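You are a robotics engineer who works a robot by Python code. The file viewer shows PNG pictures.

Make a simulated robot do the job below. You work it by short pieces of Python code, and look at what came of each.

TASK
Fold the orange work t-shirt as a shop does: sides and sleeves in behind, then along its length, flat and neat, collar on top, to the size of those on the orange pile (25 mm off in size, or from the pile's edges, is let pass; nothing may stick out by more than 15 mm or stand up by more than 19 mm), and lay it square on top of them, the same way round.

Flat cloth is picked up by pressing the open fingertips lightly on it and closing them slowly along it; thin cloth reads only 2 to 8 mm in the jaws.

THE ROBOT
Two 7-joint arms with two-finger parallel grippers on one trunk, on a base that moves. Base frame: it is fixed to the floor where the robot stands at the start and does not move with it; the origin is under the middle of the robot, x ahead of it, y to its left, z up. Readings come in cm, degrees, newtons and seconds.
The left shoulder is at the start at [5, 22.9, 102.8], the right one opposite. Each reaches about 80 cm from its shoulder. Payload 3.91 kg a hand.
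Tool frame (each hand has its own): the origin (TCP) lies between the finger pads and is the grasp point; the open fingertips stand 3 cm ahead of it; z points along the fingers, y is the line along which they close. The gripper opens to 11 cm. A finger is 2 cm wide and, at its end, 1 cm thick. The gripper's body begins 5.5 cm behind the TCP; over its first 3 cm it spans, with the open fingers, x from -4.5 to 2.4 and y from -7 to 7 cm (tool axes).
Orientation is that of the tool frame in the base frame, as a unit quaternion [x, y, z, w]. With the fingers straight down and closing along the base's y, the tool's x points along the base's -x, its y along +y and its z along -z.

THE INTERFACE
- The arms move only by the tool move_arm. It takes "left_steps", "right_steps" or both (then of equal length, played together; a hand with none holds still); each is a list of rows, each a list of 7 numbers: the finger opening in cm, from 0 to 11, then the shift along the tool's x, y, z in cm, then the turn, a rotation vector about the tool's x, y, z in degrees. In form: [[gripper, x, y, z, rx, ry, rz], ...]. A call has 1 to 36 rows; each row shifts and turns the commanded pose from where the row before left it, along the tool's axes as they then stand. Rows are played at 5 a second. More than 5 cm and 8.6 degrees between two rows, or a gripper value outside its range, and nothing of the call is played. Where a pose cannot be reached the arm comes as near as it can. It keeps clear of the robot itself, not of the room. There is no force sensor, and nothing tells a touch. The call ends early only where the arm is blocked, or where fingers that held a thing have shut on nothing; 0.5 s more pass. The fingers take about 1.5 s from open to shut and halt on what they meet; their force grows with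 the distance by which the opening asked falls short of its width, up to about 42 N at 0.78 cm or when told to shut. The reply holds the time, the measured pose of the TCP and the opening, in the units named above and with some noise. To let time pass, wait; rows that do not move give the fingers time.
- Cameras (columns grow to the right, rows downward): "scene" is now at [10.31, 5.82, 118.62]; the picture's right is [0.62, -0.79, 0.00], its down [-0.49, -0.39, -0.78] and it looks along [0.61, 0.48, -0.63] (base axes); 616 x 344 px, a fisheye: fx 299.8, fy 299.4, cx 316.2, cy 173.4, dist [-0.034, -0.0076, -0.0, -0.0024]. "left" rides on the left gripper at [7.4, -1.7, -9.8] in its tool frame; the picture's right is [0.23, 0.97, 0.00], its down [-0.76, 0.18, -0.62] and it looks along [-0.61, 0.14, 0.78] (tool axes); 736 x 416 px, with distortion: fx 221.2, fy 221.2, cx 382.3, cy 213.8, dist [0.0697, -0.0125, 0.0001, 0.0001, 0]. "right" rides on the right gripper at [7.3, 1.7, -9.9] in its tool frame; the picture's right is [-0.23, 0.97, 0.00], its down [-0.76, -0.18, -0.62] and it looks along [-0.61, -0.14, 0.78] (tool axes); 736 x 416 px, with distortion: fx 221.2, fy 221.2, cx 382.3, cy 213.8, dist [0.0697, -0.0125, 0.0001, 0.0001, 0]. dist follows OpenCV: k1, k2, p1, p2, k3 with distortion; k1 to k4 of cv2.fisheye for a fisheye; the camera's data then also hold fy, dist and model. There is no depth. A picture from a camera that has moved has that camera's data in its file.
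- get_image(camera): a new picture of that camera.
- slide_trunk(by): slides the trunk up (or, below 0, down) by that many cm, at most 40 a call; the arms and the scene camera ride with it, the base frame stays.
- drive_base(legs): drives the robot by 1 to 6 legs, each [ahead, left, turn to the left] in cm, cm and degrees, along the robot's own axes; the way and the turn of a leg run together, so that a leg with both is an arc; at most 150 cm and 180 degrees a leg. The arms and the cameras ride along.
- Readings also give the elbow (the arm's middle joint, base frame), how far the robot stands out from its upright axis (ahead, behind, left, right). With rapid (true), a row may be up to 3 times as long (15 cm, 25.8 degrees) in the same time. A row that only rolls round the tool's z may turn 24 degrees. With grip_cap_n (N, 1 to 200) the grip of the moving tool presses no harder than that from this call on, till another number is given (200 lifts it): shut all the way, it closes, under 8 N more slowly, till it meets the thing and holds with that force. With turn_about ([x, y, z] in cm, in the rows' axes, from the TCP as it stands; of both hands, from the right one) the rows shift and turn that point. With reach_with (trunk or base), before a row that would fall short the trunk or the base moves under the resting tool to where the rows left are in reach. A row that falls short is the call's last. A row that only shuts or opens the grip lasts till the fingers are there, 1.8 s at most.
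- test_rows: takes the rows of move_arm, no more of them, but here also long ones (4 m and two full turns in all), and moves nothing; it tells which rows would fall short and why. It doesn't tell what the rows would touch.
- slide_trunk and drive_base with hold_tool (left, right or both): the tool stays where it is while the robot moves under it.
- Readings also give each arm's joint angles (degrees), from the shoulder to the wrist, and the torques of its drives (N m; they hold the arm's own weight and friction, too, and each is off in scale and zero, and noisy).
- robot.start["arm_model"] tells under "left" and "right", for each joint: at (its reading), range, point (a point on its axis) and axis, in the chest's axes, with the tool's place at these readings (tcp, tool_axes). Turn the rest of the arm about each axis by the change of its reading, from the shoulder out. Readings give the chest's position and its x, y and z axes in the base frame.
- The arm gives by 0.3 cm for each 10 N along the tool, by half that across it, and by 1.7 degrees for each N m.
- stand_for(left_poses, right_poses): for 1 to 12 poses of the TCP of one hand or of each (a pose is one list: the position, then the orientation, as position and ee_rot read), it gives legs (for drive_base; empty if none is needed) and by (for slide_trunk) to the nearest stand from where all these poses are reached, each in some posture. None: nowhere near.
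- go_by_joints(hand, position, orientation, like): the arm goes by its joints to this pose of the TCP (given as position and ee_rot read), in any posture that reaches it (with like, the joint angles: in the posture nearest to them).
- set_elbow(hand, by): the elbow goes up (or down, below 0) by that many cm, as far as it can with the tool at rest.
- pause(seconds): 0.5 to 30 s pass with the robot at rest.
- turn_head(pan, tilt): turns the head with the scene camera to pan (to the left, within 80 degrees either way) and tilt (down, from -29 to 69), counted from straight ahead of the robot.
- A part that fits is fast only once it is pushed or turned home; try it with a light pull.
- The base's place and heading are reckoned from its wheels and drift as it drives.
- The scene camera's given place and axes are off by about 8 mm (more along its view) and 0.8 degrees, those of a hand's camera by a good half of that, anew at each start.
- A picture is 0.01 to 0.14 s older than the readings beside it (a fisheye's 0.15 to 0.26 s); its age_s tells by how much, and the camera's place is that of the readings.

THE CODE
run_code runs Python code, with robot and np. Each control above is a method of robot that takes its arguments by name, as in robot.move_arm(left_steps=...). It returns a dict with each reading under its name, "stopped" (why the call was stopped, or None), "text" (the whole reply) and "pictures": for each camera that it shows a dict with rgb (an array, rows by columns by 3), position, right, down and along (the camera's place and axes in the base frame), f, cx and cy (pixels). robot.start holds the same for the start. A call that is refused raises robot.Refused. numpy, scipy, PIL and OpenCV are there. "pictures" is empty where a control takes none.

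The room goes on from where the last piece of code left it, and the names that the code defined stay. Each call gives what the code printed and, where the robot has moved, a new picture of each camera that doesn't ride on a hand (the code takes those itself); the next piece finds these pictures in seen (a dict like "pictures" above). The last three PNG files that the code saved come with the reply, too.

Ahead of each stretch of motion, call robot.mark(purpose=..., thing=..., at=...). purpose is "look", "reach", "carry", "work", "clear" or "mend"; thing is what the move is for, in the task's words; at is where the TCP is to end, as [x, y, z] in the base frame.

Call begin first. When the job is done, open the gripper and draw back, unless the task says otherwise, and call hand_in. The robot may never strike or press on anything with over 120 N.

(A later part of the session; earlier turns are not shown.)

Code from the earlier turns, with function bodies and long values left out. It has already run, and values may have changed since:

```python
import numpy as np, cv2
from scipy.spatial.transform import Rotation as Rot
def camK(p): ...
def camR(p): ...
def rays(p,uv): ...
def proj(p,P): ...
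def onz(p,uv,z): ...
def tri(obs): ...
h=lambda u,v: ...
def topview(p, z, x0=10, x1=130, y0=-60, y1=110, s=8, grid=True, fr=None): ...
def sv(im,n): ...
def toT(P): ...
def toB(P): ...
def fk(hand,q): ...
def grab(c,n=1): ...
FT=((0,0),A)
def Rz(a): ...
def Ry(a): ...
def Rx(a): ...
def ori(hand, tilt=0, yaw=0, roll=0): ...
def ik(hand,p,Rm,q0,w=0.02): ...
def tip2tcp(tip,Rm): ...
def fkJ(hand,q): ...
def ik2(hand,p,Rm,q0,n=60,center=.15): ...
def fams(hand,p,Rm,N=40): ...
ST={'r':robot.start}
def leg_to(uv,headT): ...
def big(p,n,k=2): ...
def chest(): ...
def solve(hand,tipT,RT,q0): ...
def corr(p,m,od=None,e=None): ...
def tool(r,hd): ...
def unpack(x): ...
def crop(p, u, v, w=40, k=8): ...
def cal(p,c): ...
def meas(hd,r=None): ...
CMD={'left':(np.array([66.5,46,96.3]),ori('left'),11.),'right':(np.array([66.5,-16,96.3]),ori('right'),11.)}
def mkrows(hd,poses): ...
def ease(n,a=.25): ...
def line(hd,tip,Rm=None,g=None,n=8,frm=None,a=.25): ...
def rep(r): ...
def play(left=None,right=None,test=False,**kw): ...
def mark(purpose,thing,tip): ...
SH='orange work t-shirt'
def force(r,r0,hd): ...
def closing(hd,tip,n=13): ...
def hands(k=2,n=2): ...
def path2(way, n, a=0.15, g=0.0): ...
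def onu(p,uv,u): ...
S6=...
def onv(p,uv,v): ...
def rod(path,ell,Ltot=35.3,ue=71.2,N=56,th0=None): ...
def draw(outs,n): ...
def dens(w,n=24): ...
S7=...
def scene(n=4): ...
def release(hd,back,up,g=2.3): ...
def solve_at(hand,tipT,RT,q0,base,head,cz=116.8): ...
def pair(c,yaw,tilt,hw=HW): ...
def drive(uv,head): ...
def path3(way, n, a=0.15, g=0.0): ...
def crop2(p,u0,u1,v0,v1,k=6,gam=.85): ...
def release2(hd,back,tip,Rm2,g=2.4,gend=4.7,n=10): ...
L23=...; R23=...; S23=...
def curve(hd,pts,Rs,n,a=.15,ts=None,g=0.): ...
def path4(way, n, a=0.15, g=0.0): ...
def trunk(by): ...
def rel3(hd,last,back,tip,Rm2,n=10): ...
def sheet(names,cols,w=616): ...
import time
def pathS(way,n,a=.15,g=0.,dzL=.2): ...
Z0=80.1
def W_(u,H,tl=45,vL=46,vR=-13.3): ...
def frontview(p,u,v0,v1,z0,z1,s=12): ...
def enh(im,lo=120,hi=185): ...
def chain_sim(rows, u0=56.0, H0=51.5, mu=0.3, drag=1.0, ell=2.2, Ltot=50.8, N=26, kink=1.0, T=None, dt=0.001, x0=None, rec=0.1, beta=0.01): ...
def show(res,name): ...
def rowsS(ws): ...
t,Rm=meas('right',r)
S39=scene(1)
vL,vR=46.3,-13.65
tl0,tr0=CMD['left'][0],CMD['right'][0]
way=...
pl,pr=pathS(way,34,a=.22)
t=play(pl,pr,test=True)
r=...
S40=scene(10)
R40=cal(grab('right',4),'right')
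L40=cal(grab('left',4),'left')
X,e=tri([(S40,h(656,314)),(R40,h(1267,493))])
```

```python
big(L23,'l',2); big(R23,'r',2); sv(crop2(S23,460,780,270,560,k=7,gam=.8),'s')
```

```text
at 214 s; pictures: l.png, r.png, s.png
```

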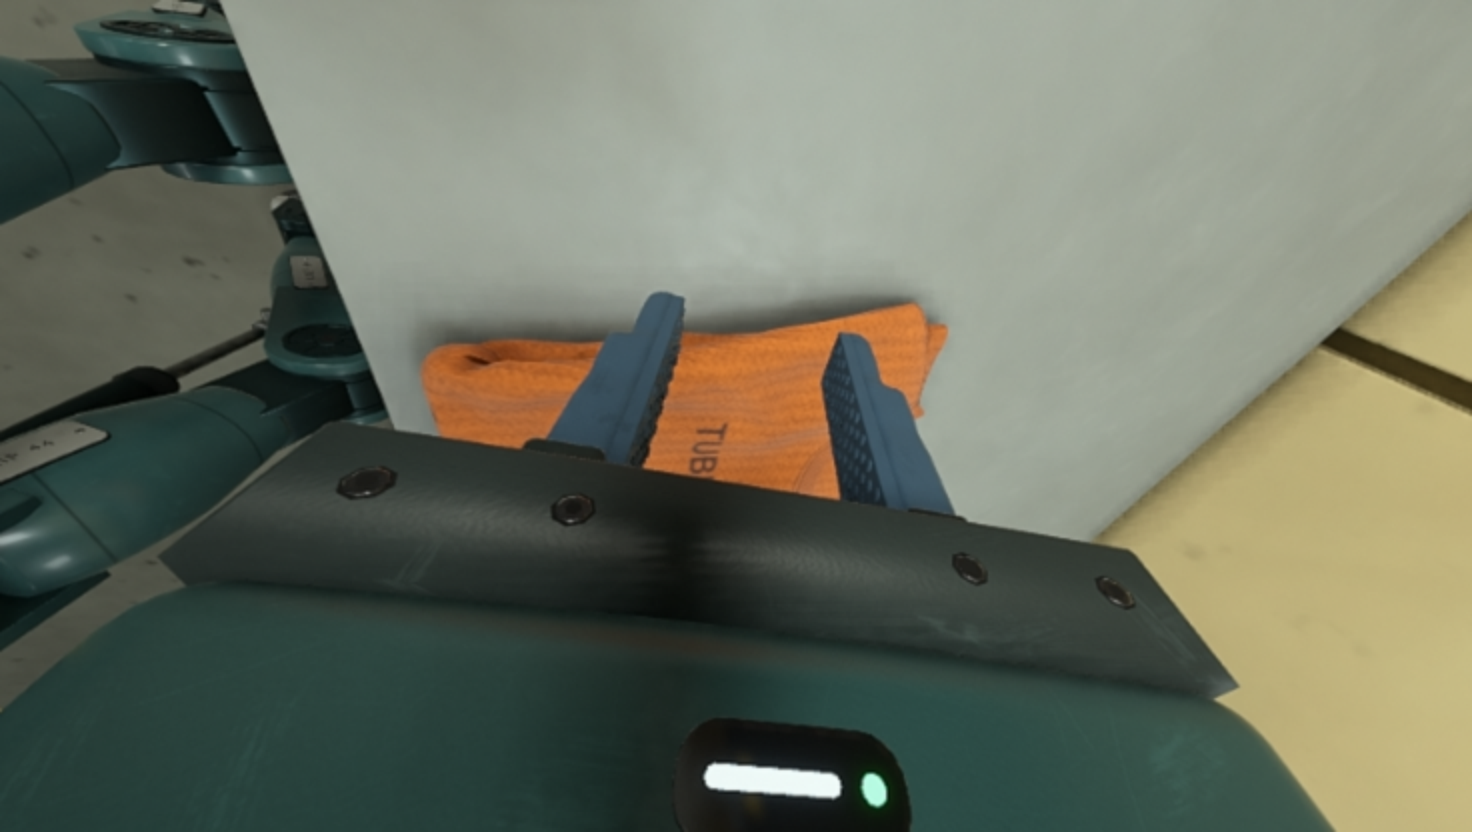

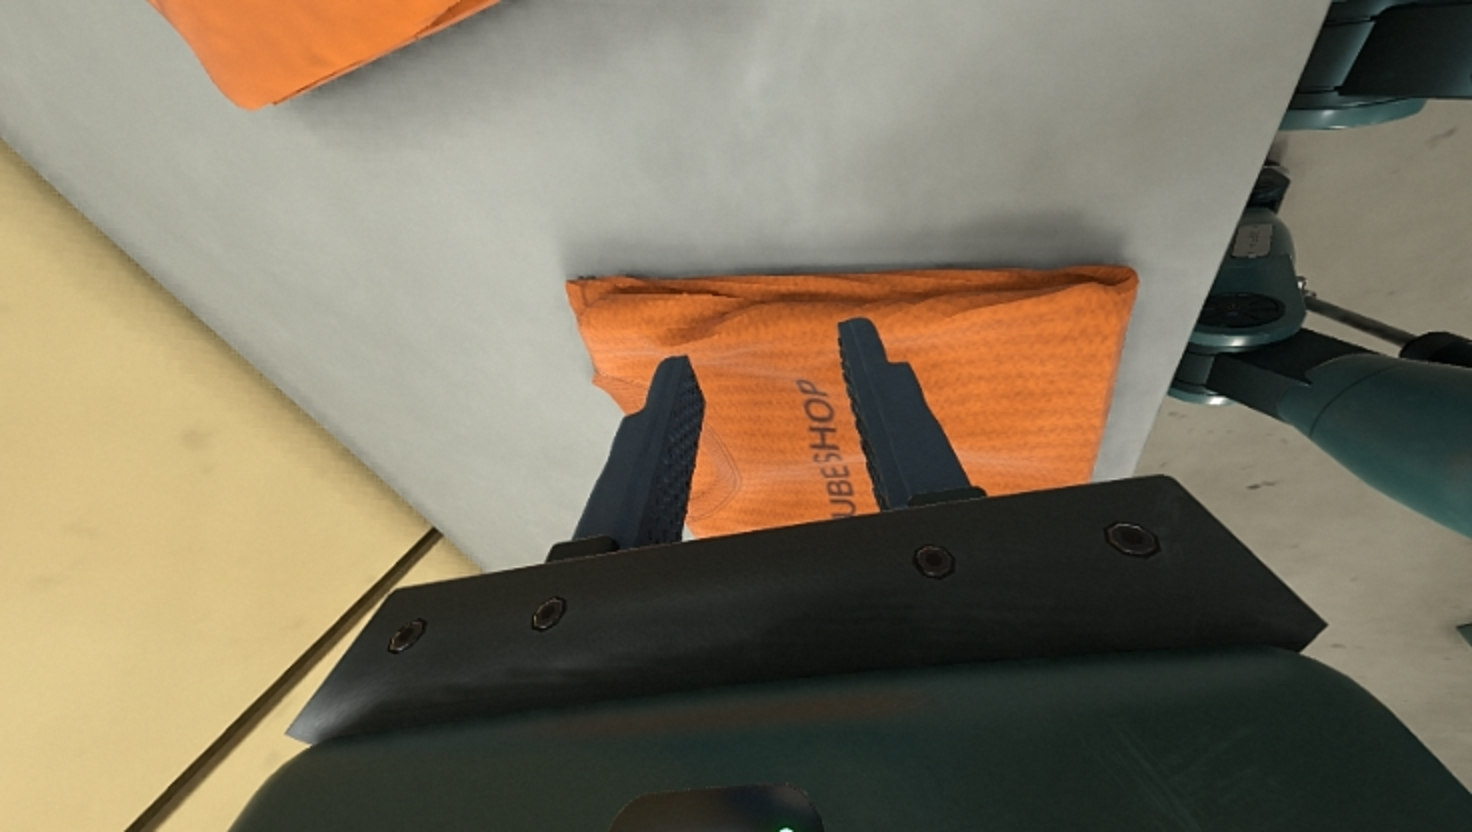

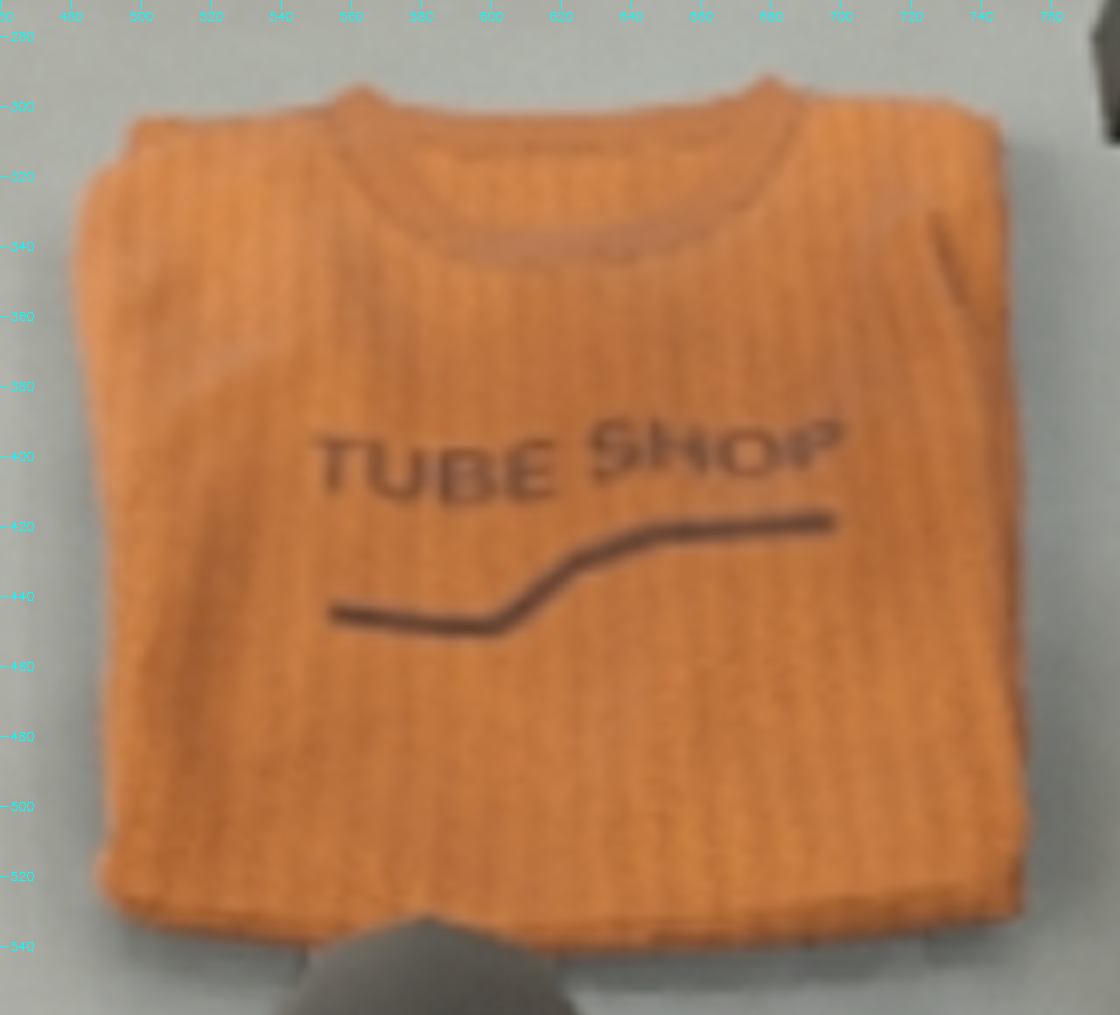

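```python
way=[W_(78,30,48,vL,vR),W_(77.2,27.2,47,vL,vR),W_(74.9,24.0,46,vL,vR),W_(70.3,19.7,45,vL,vR),W_(64.8,14.2,45,vL,vR)]
pl,pr=pathS(way,13,a=.25)
mark('work',SH,[49.4,vR,Z0+1.7]); r=play(pl,pr)
S41=scene(6); big(S41,'s',2); L41,R41=hands(2,2)
sv(np.vstack([topview(S41,81,45,90,-30,60,s=15,fr=FT),topview(S7,81,45,90,-30,60,s=15,fr=FT)]),'a')
```

```text
t 216.7 stopped None chest z 119.96
  left tip [65.29 46.39 94.48] err [ 0.49  0.09 -0.02] rot [ 0.3 -0.3 -0.2] g 0.27 q [94, 54, -114, 93, 48, -39, -25] tq [14.27, -0.91, 6.5, -1.42, -0.47, 0.18, -0.01]
  right tip [ 65.04 -13.32  94.2 ] err [0.24 0.33 0.1 ] rot [ 0.  -0.7  0.3] g 0.23 q [91, 52, -111, 95, 44, -43, -21] tq [12.83, 1.01, 6.3, -0.75, -0.73, -0.03, 0.14]
at 217 s; pictures: scene, l.png, r.png, a.png
```

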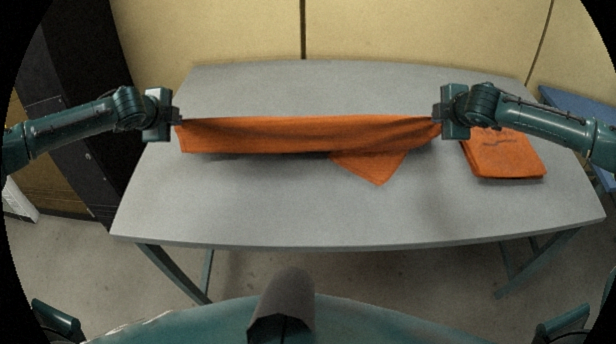

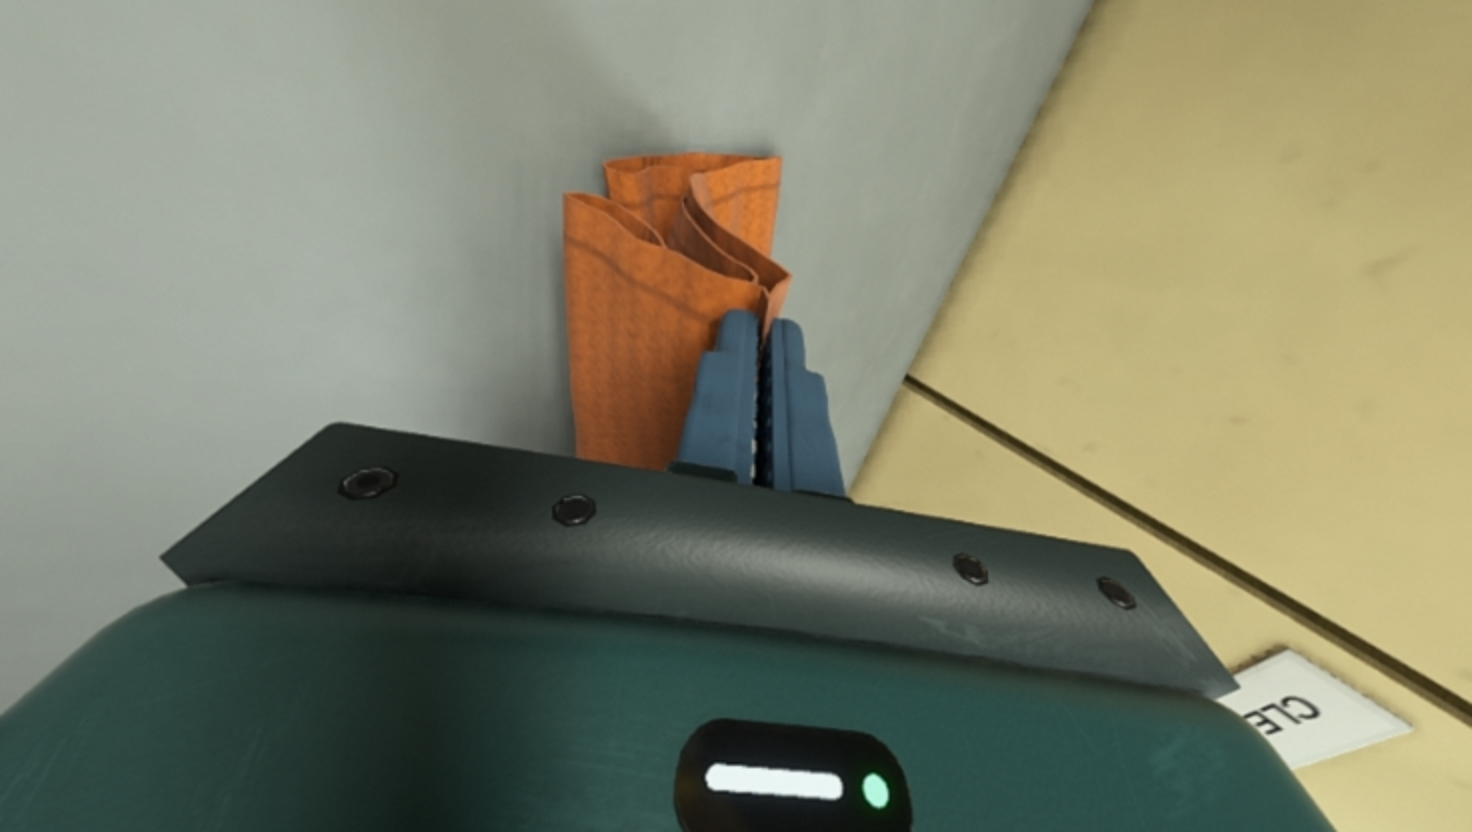

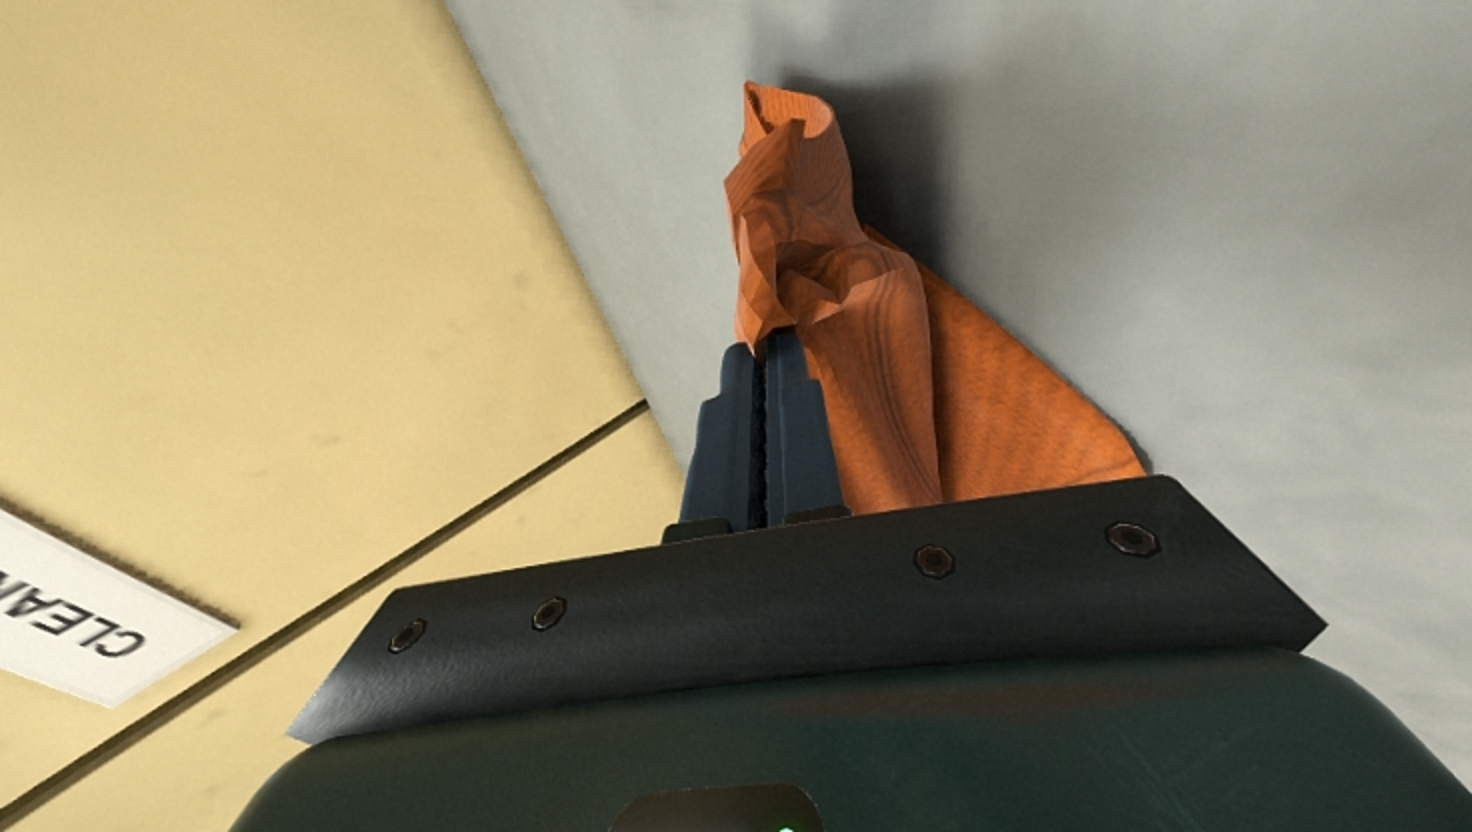

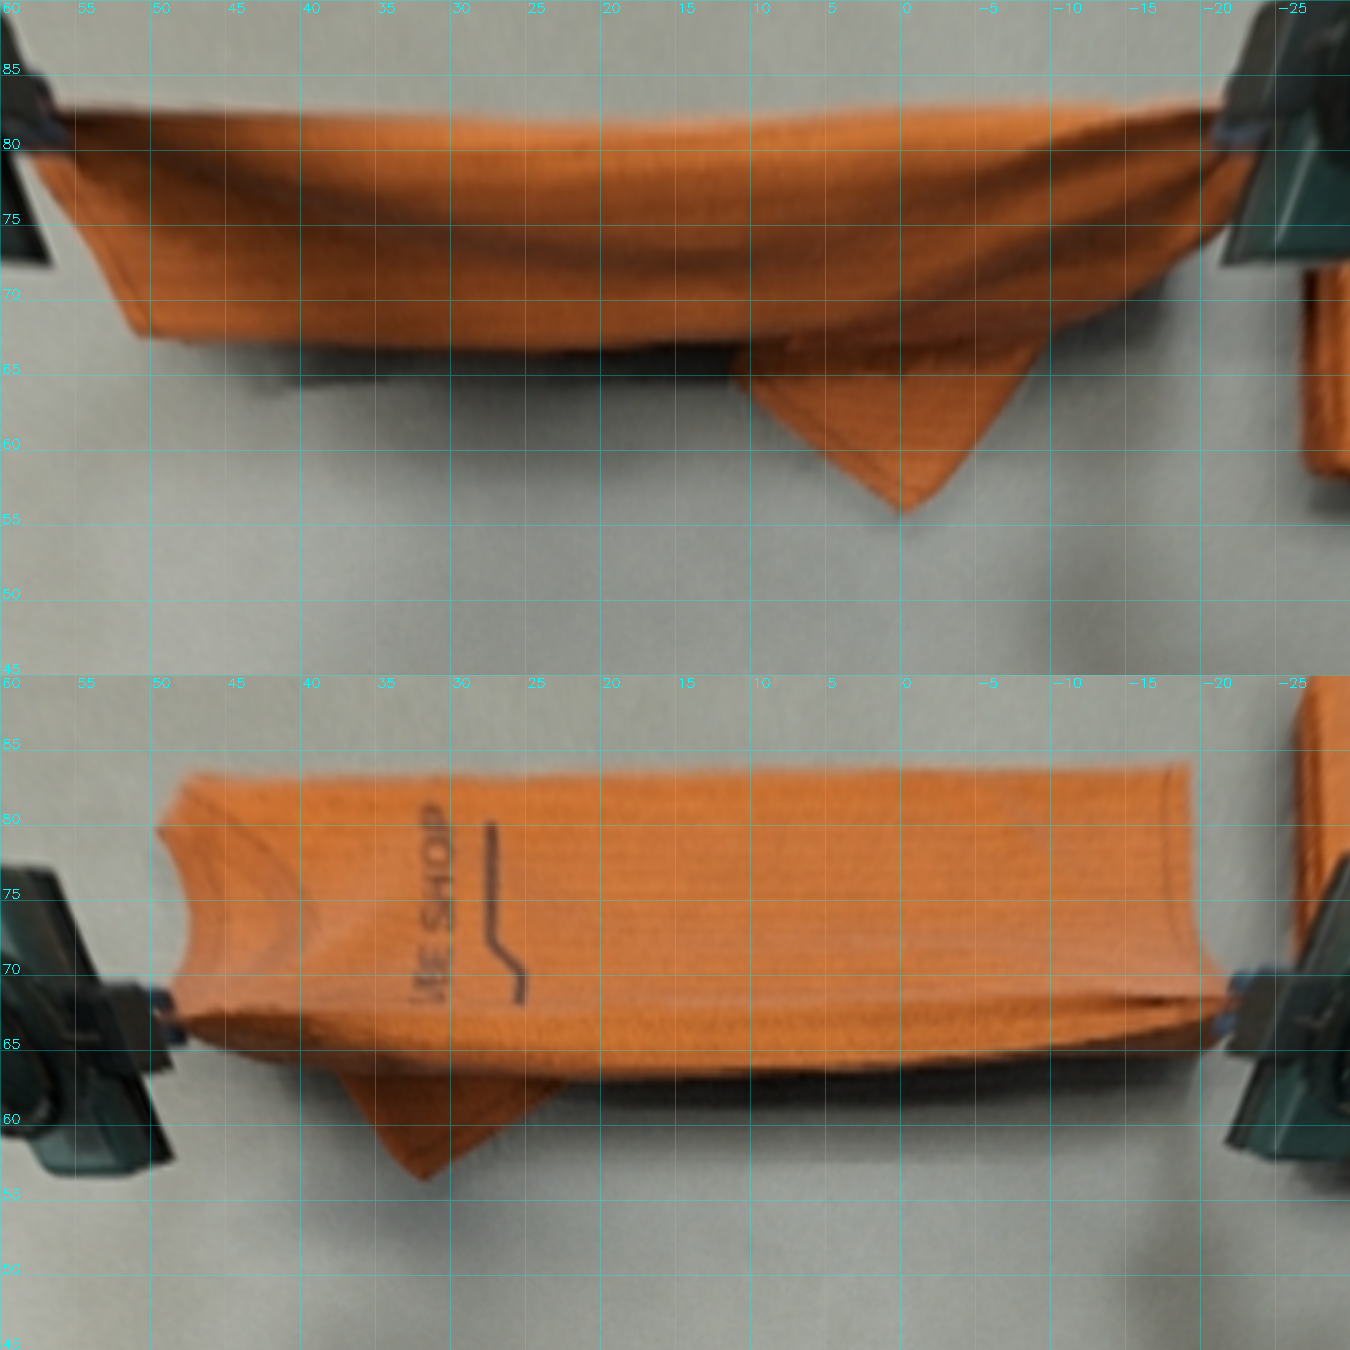

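```python
for z in (80.4,81,81.6):
    print(z,'L fold',toT(onz(L41,[h(781,157),h(773,255),h(605,161)],z)).round(1).tolist(),'R',toT(onz(R41,[h(747,82),h(739,150),h(732,235)],z)).round(1).tolist())
sv(np.hstack([crop2(L41,540,860,120,380,k=5,gam=.75),crop2(R41,680,1000,60,320,k=5,gam=.75)]),'a')
sv(sheet(['L7','R7','L8','R8'],2,736),'b')
for n_ in ('L7','L8','L9'): print(n_,toT(globals()[n_]['position']))
```

```text
80.4 L fold [[80.7, 48.8, 80.4], [82.1, 42.6, 80.4], [68.4, 47.9, 80.4]] R [[78.5, -19.9, 80.4], [80.4, -16.8, 80.4], [83.3, -11.7, 80.4]]
81 L fold [[80.0, 48.9, 81.0], [81.4, 42.9, 81.0], [68.1, 48.0, 81.0]] R [[77.8, -19.9, 81.0], [79.7, -17.0, 81.0], [82.5, -11.9, 81.0]]
81.6 L fold [[79.3, 49.1, 81.6], [80.6, 43.2, 81.6], [67.7, 48.1, 81.6]] R [[77.2, -19.9, 81.6], [79.0, -17.1, 81.6], [81.7, -12.2, 81.6]]
L7 [52.4  51.31 95.11]
L8 [48.43 51.33 92.74]
L9 [44.76 51.2  90.03]
at 217 s; pictures: a.png, b.png
```

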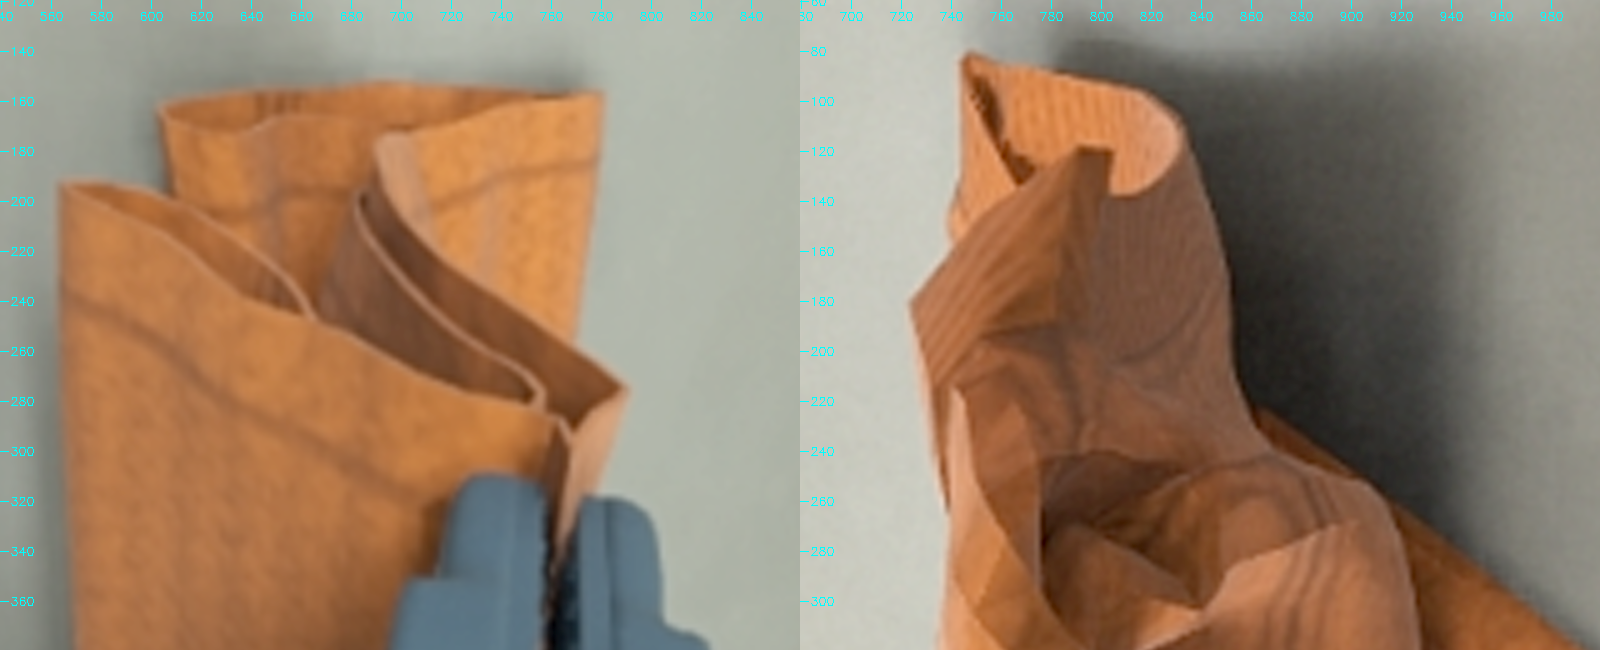

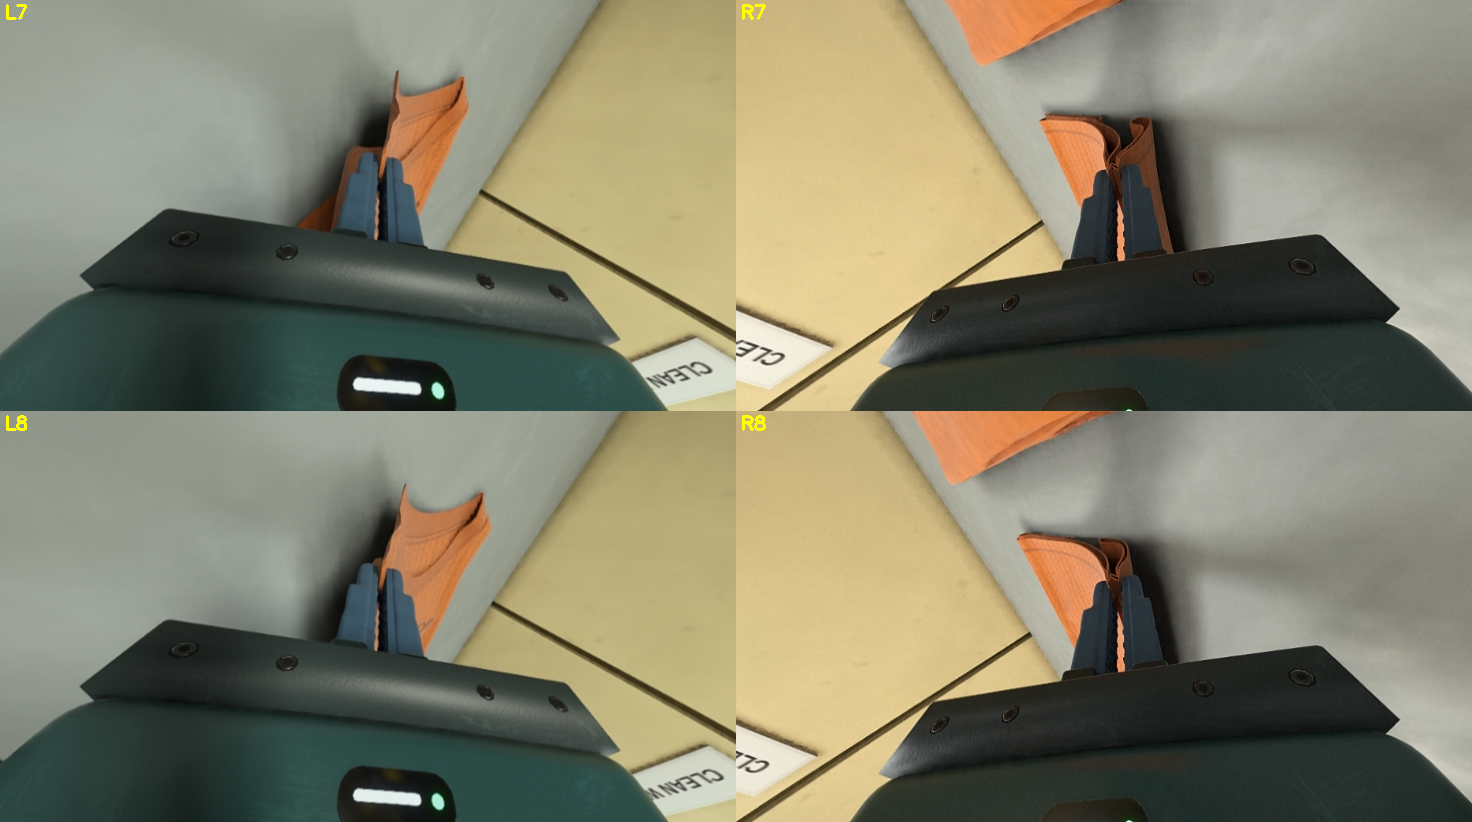

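```python
way=[W_(64.8,14.2,45,vL,vR),W_(65.6,17.5,45,vL,vR),W_(66,21.3,45,vL,vR)]
pl,pr=pathS(way,7,a=.35)
mark('work',SH,pr[-1][0]); r=play(pl,pr)
L42,R42=hands(2,2); S42=scene(3)
```

```text
t 218.8 stopped None chest z 120.25
  left tip [ 66.42  46.42 101.62] err [0.42 0.12 0.02] rot [ 0.3 -0.3 -0.2] g 0.27 q [101, 54, -112, 92, 59, -45, -35] tq [15.33, -1.93, 7.03, -2.09, -0.37, 0.26, -0.07]
  right tip [ 66.24 -13.34 101.38] err [0.24 0.31 0.18] rot [-0.1 -0.7  0.3] g 0.23 q [99, 52, -109, 95, 55, -47, -30] tq [12.3, -0.29, 6.13, -1.58, -0.75, 0.22, 0.1]
at 219 s; pictures: scene, l.png, r.png
```

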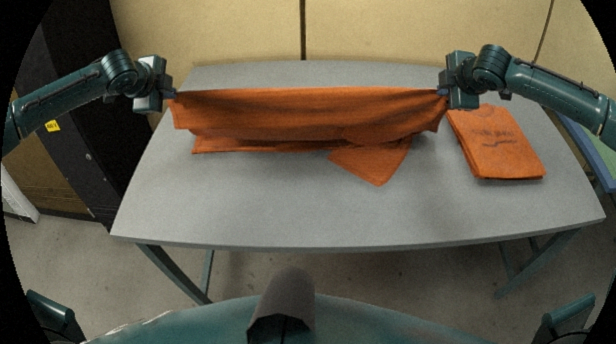

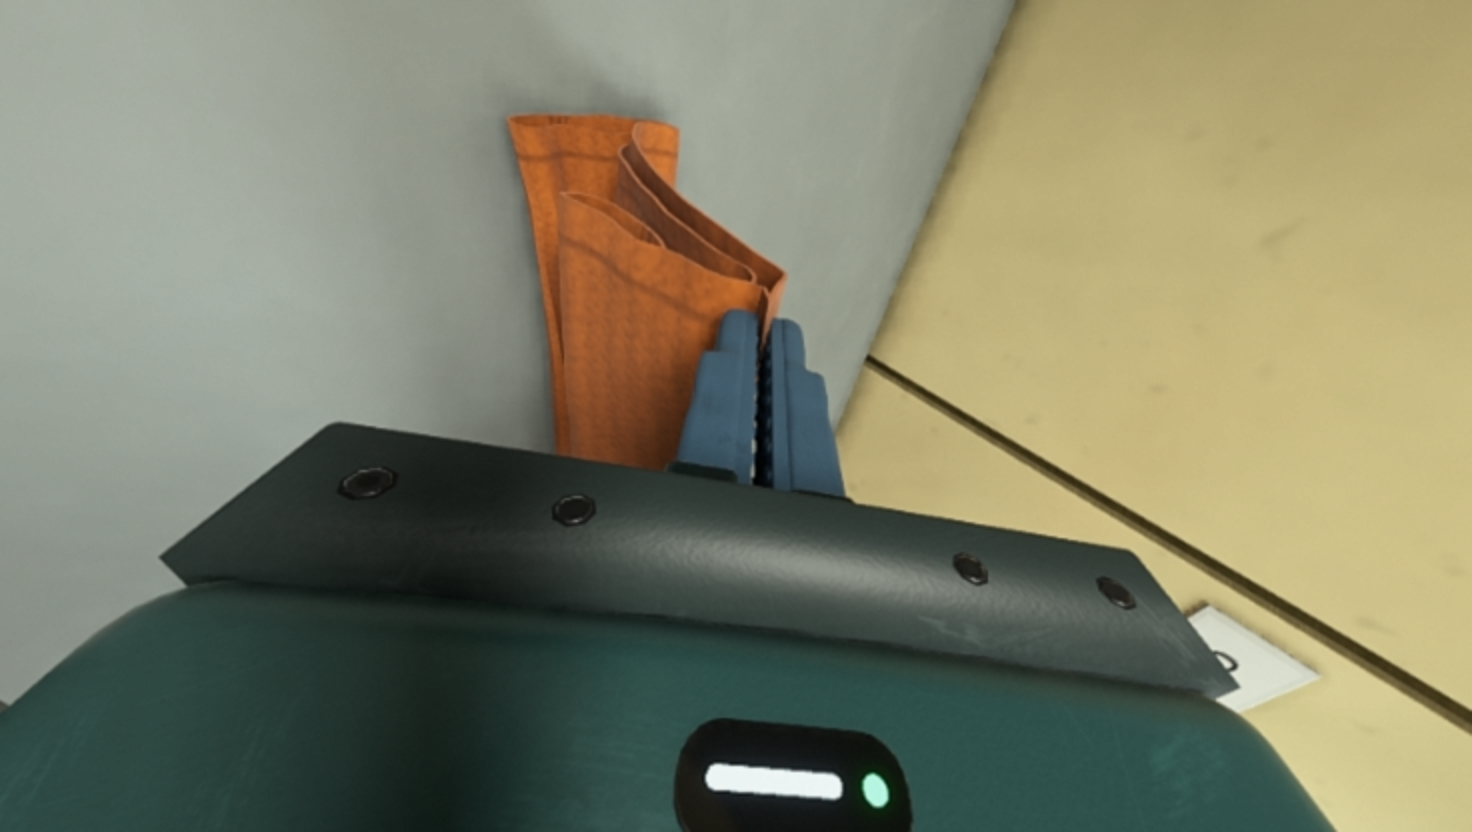

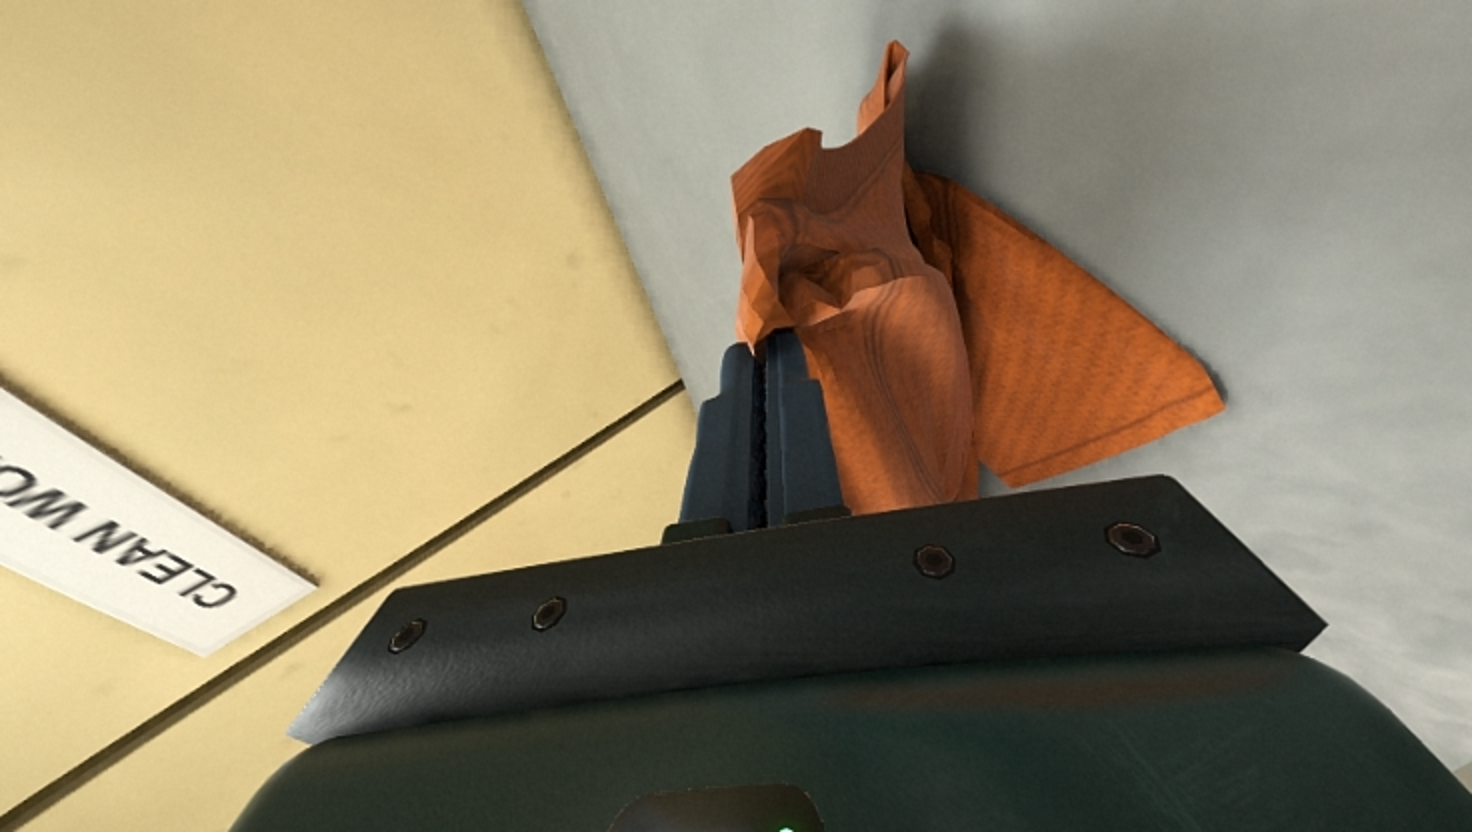

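```python
S42=scene(8)
for z in (80.4,81,81.6):
    print(z,'L fold',toT(onz(L42,[h(679,128),h(676,185),h(507,118)],z)).round(1).tolist(),'R',toT(onz(R42,[h(858,130),h(862,105),h(1225,405),h(1015,488)],z)).round(1).tolist())
sv(np.hstack([crop2(L42,480,800,80,340,k=5,gam=.75),crop2(R42,720,1040,20,280,k=5,gam=.7)]),'a')
sv(crop2(S42,330,930,160,390,k=5,gam=.65),'s')
```

```text
80.4 L fold [[79.2, 48.5, 80.4], [79.3, 45.1, 80.4], [68.3, 47.7, 80.4]] R [[77.8, -15.9, 80.4], [77.4, -17.2, 80.4], [56.1, -1.1, 80.4], [64.9, 10.8, 80.4]]
81 L fold [[78.8, 48.6, 81.0], [78.9, 45.2, 81.0], [68.1, 47.8, 81.0]] R [[77.4, -16.0, 81.0], [77.0, -17.2, 81.0], [56.1, -1.5, 81.0], [64.7, 10.1, 81.0]]
81.6 L fold [[78.3, 48.7, 81.6], [78.4, 45.4, 81.6], [67.8, 47.9, 81.6]] R [[76.9, -16.1, 81.6], [76.5, -17.3, 81.6], [56.1, -2.0, 81.6], [64.6, 9.5, 81.6]]
at 219 s; pictures: a.png, s.png
```

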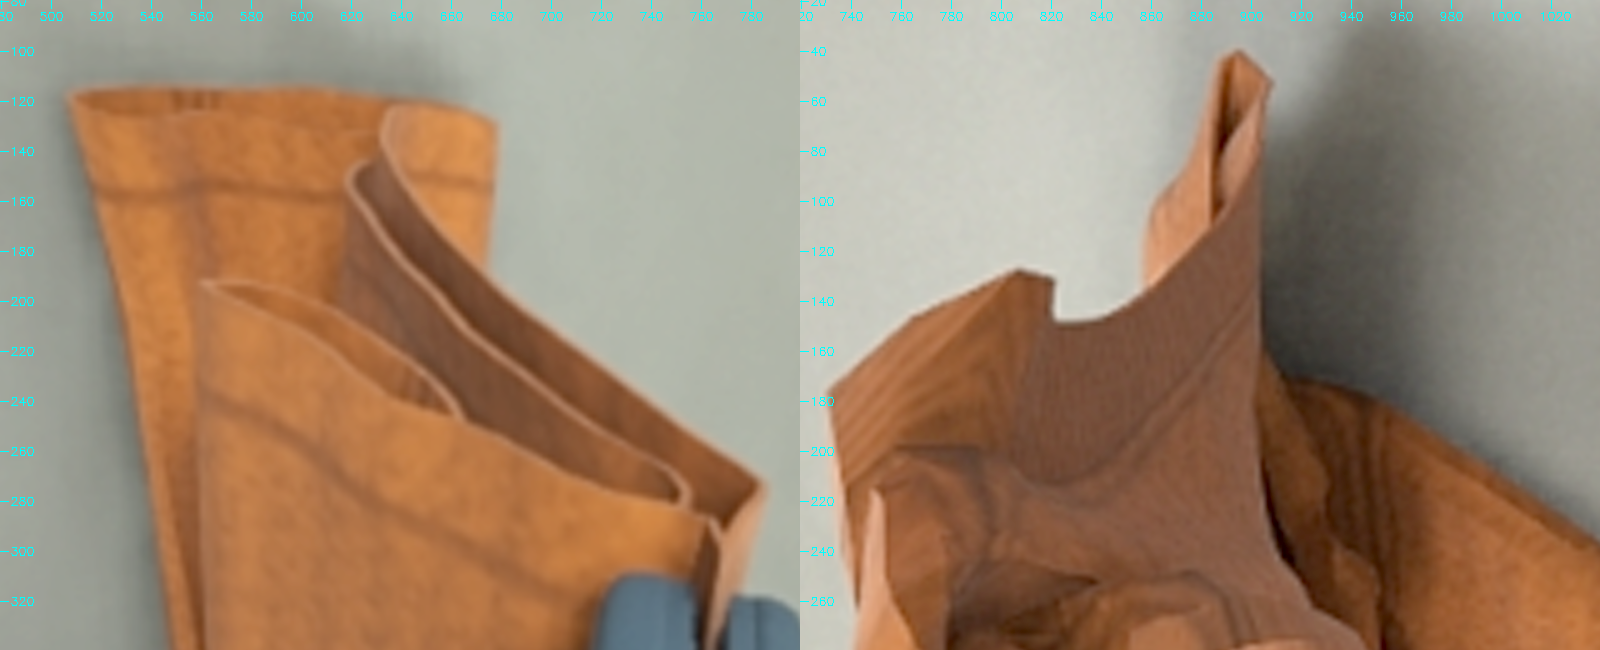

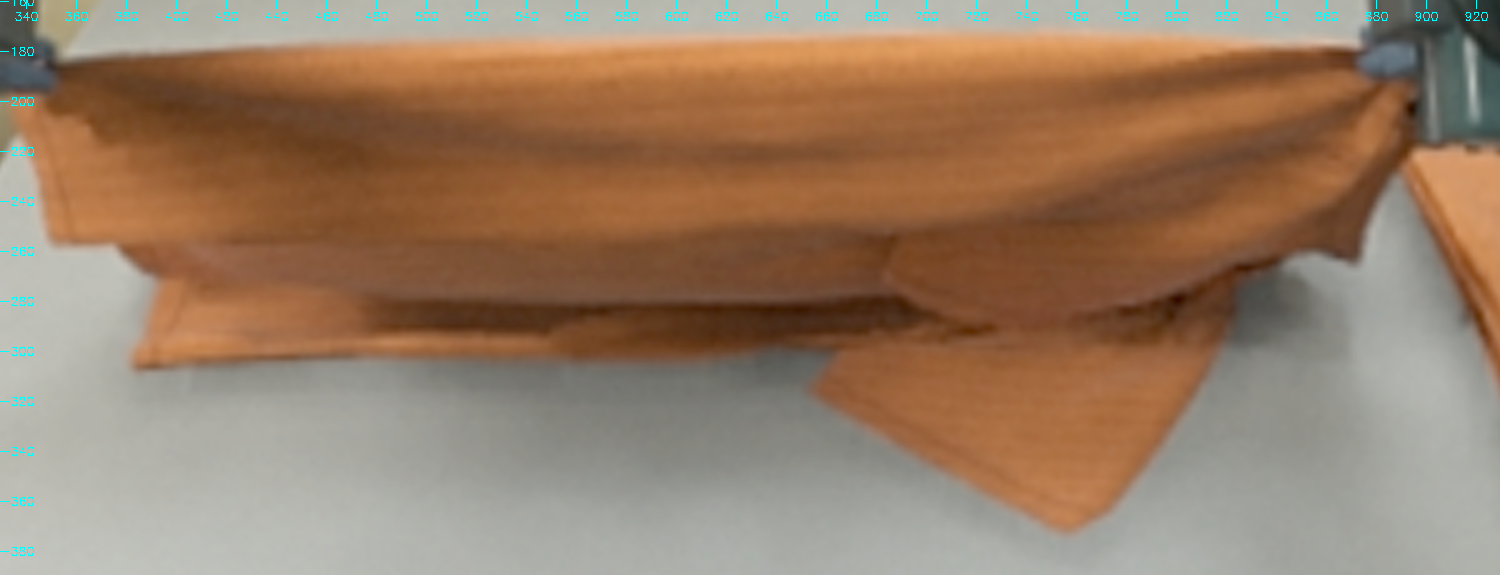

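```python
way=[W_(66,21.3,45,vL,vR),W_(63.2,17.3,45,vL,vR),W_(60.8,13.2,45,vL,vR),W_(58.6,9.8,45,vL,vR),W_(55.7,6.4,45,vL,vR),W_(53,4.0,45,vL,vR)]
pl,pr=pathS(way,14,a=.25)
mark('work',SH,[50,vR,Z0+1.7]); r=play(pl,pr)
L43,R43=hands(2,2); S43=scene(8)
sv(topview(S43,81,42,90,-30,60,s=16,fr=FT),'a')
```

```text
t 222.6 stopped None chest z 120.06
  left tip [53.51 46.48 84.22] err [ 0.51  0.18 -0.08] rot [ 0.4 -0.5 -0.1] g 0.27 q [76, 64, -113, 110, 14, -43, -1] tq [11.07, 1.5, 5.22, 0.51, -0.32, -0.03, -0.05]
  right tip [ 53.38 -13.52  83.95] err [0.38 0.13 0.05] rot [-0.  -0.4  0.3] g 0.23 q [75, 62, -113, 111, 12, -46, 2] tq [9.98, 2.61, 4.9, 0.82, -0.52, -0.31, 0.03]
at 223 s; pictures: scene, l.png, r.png, a.png
```

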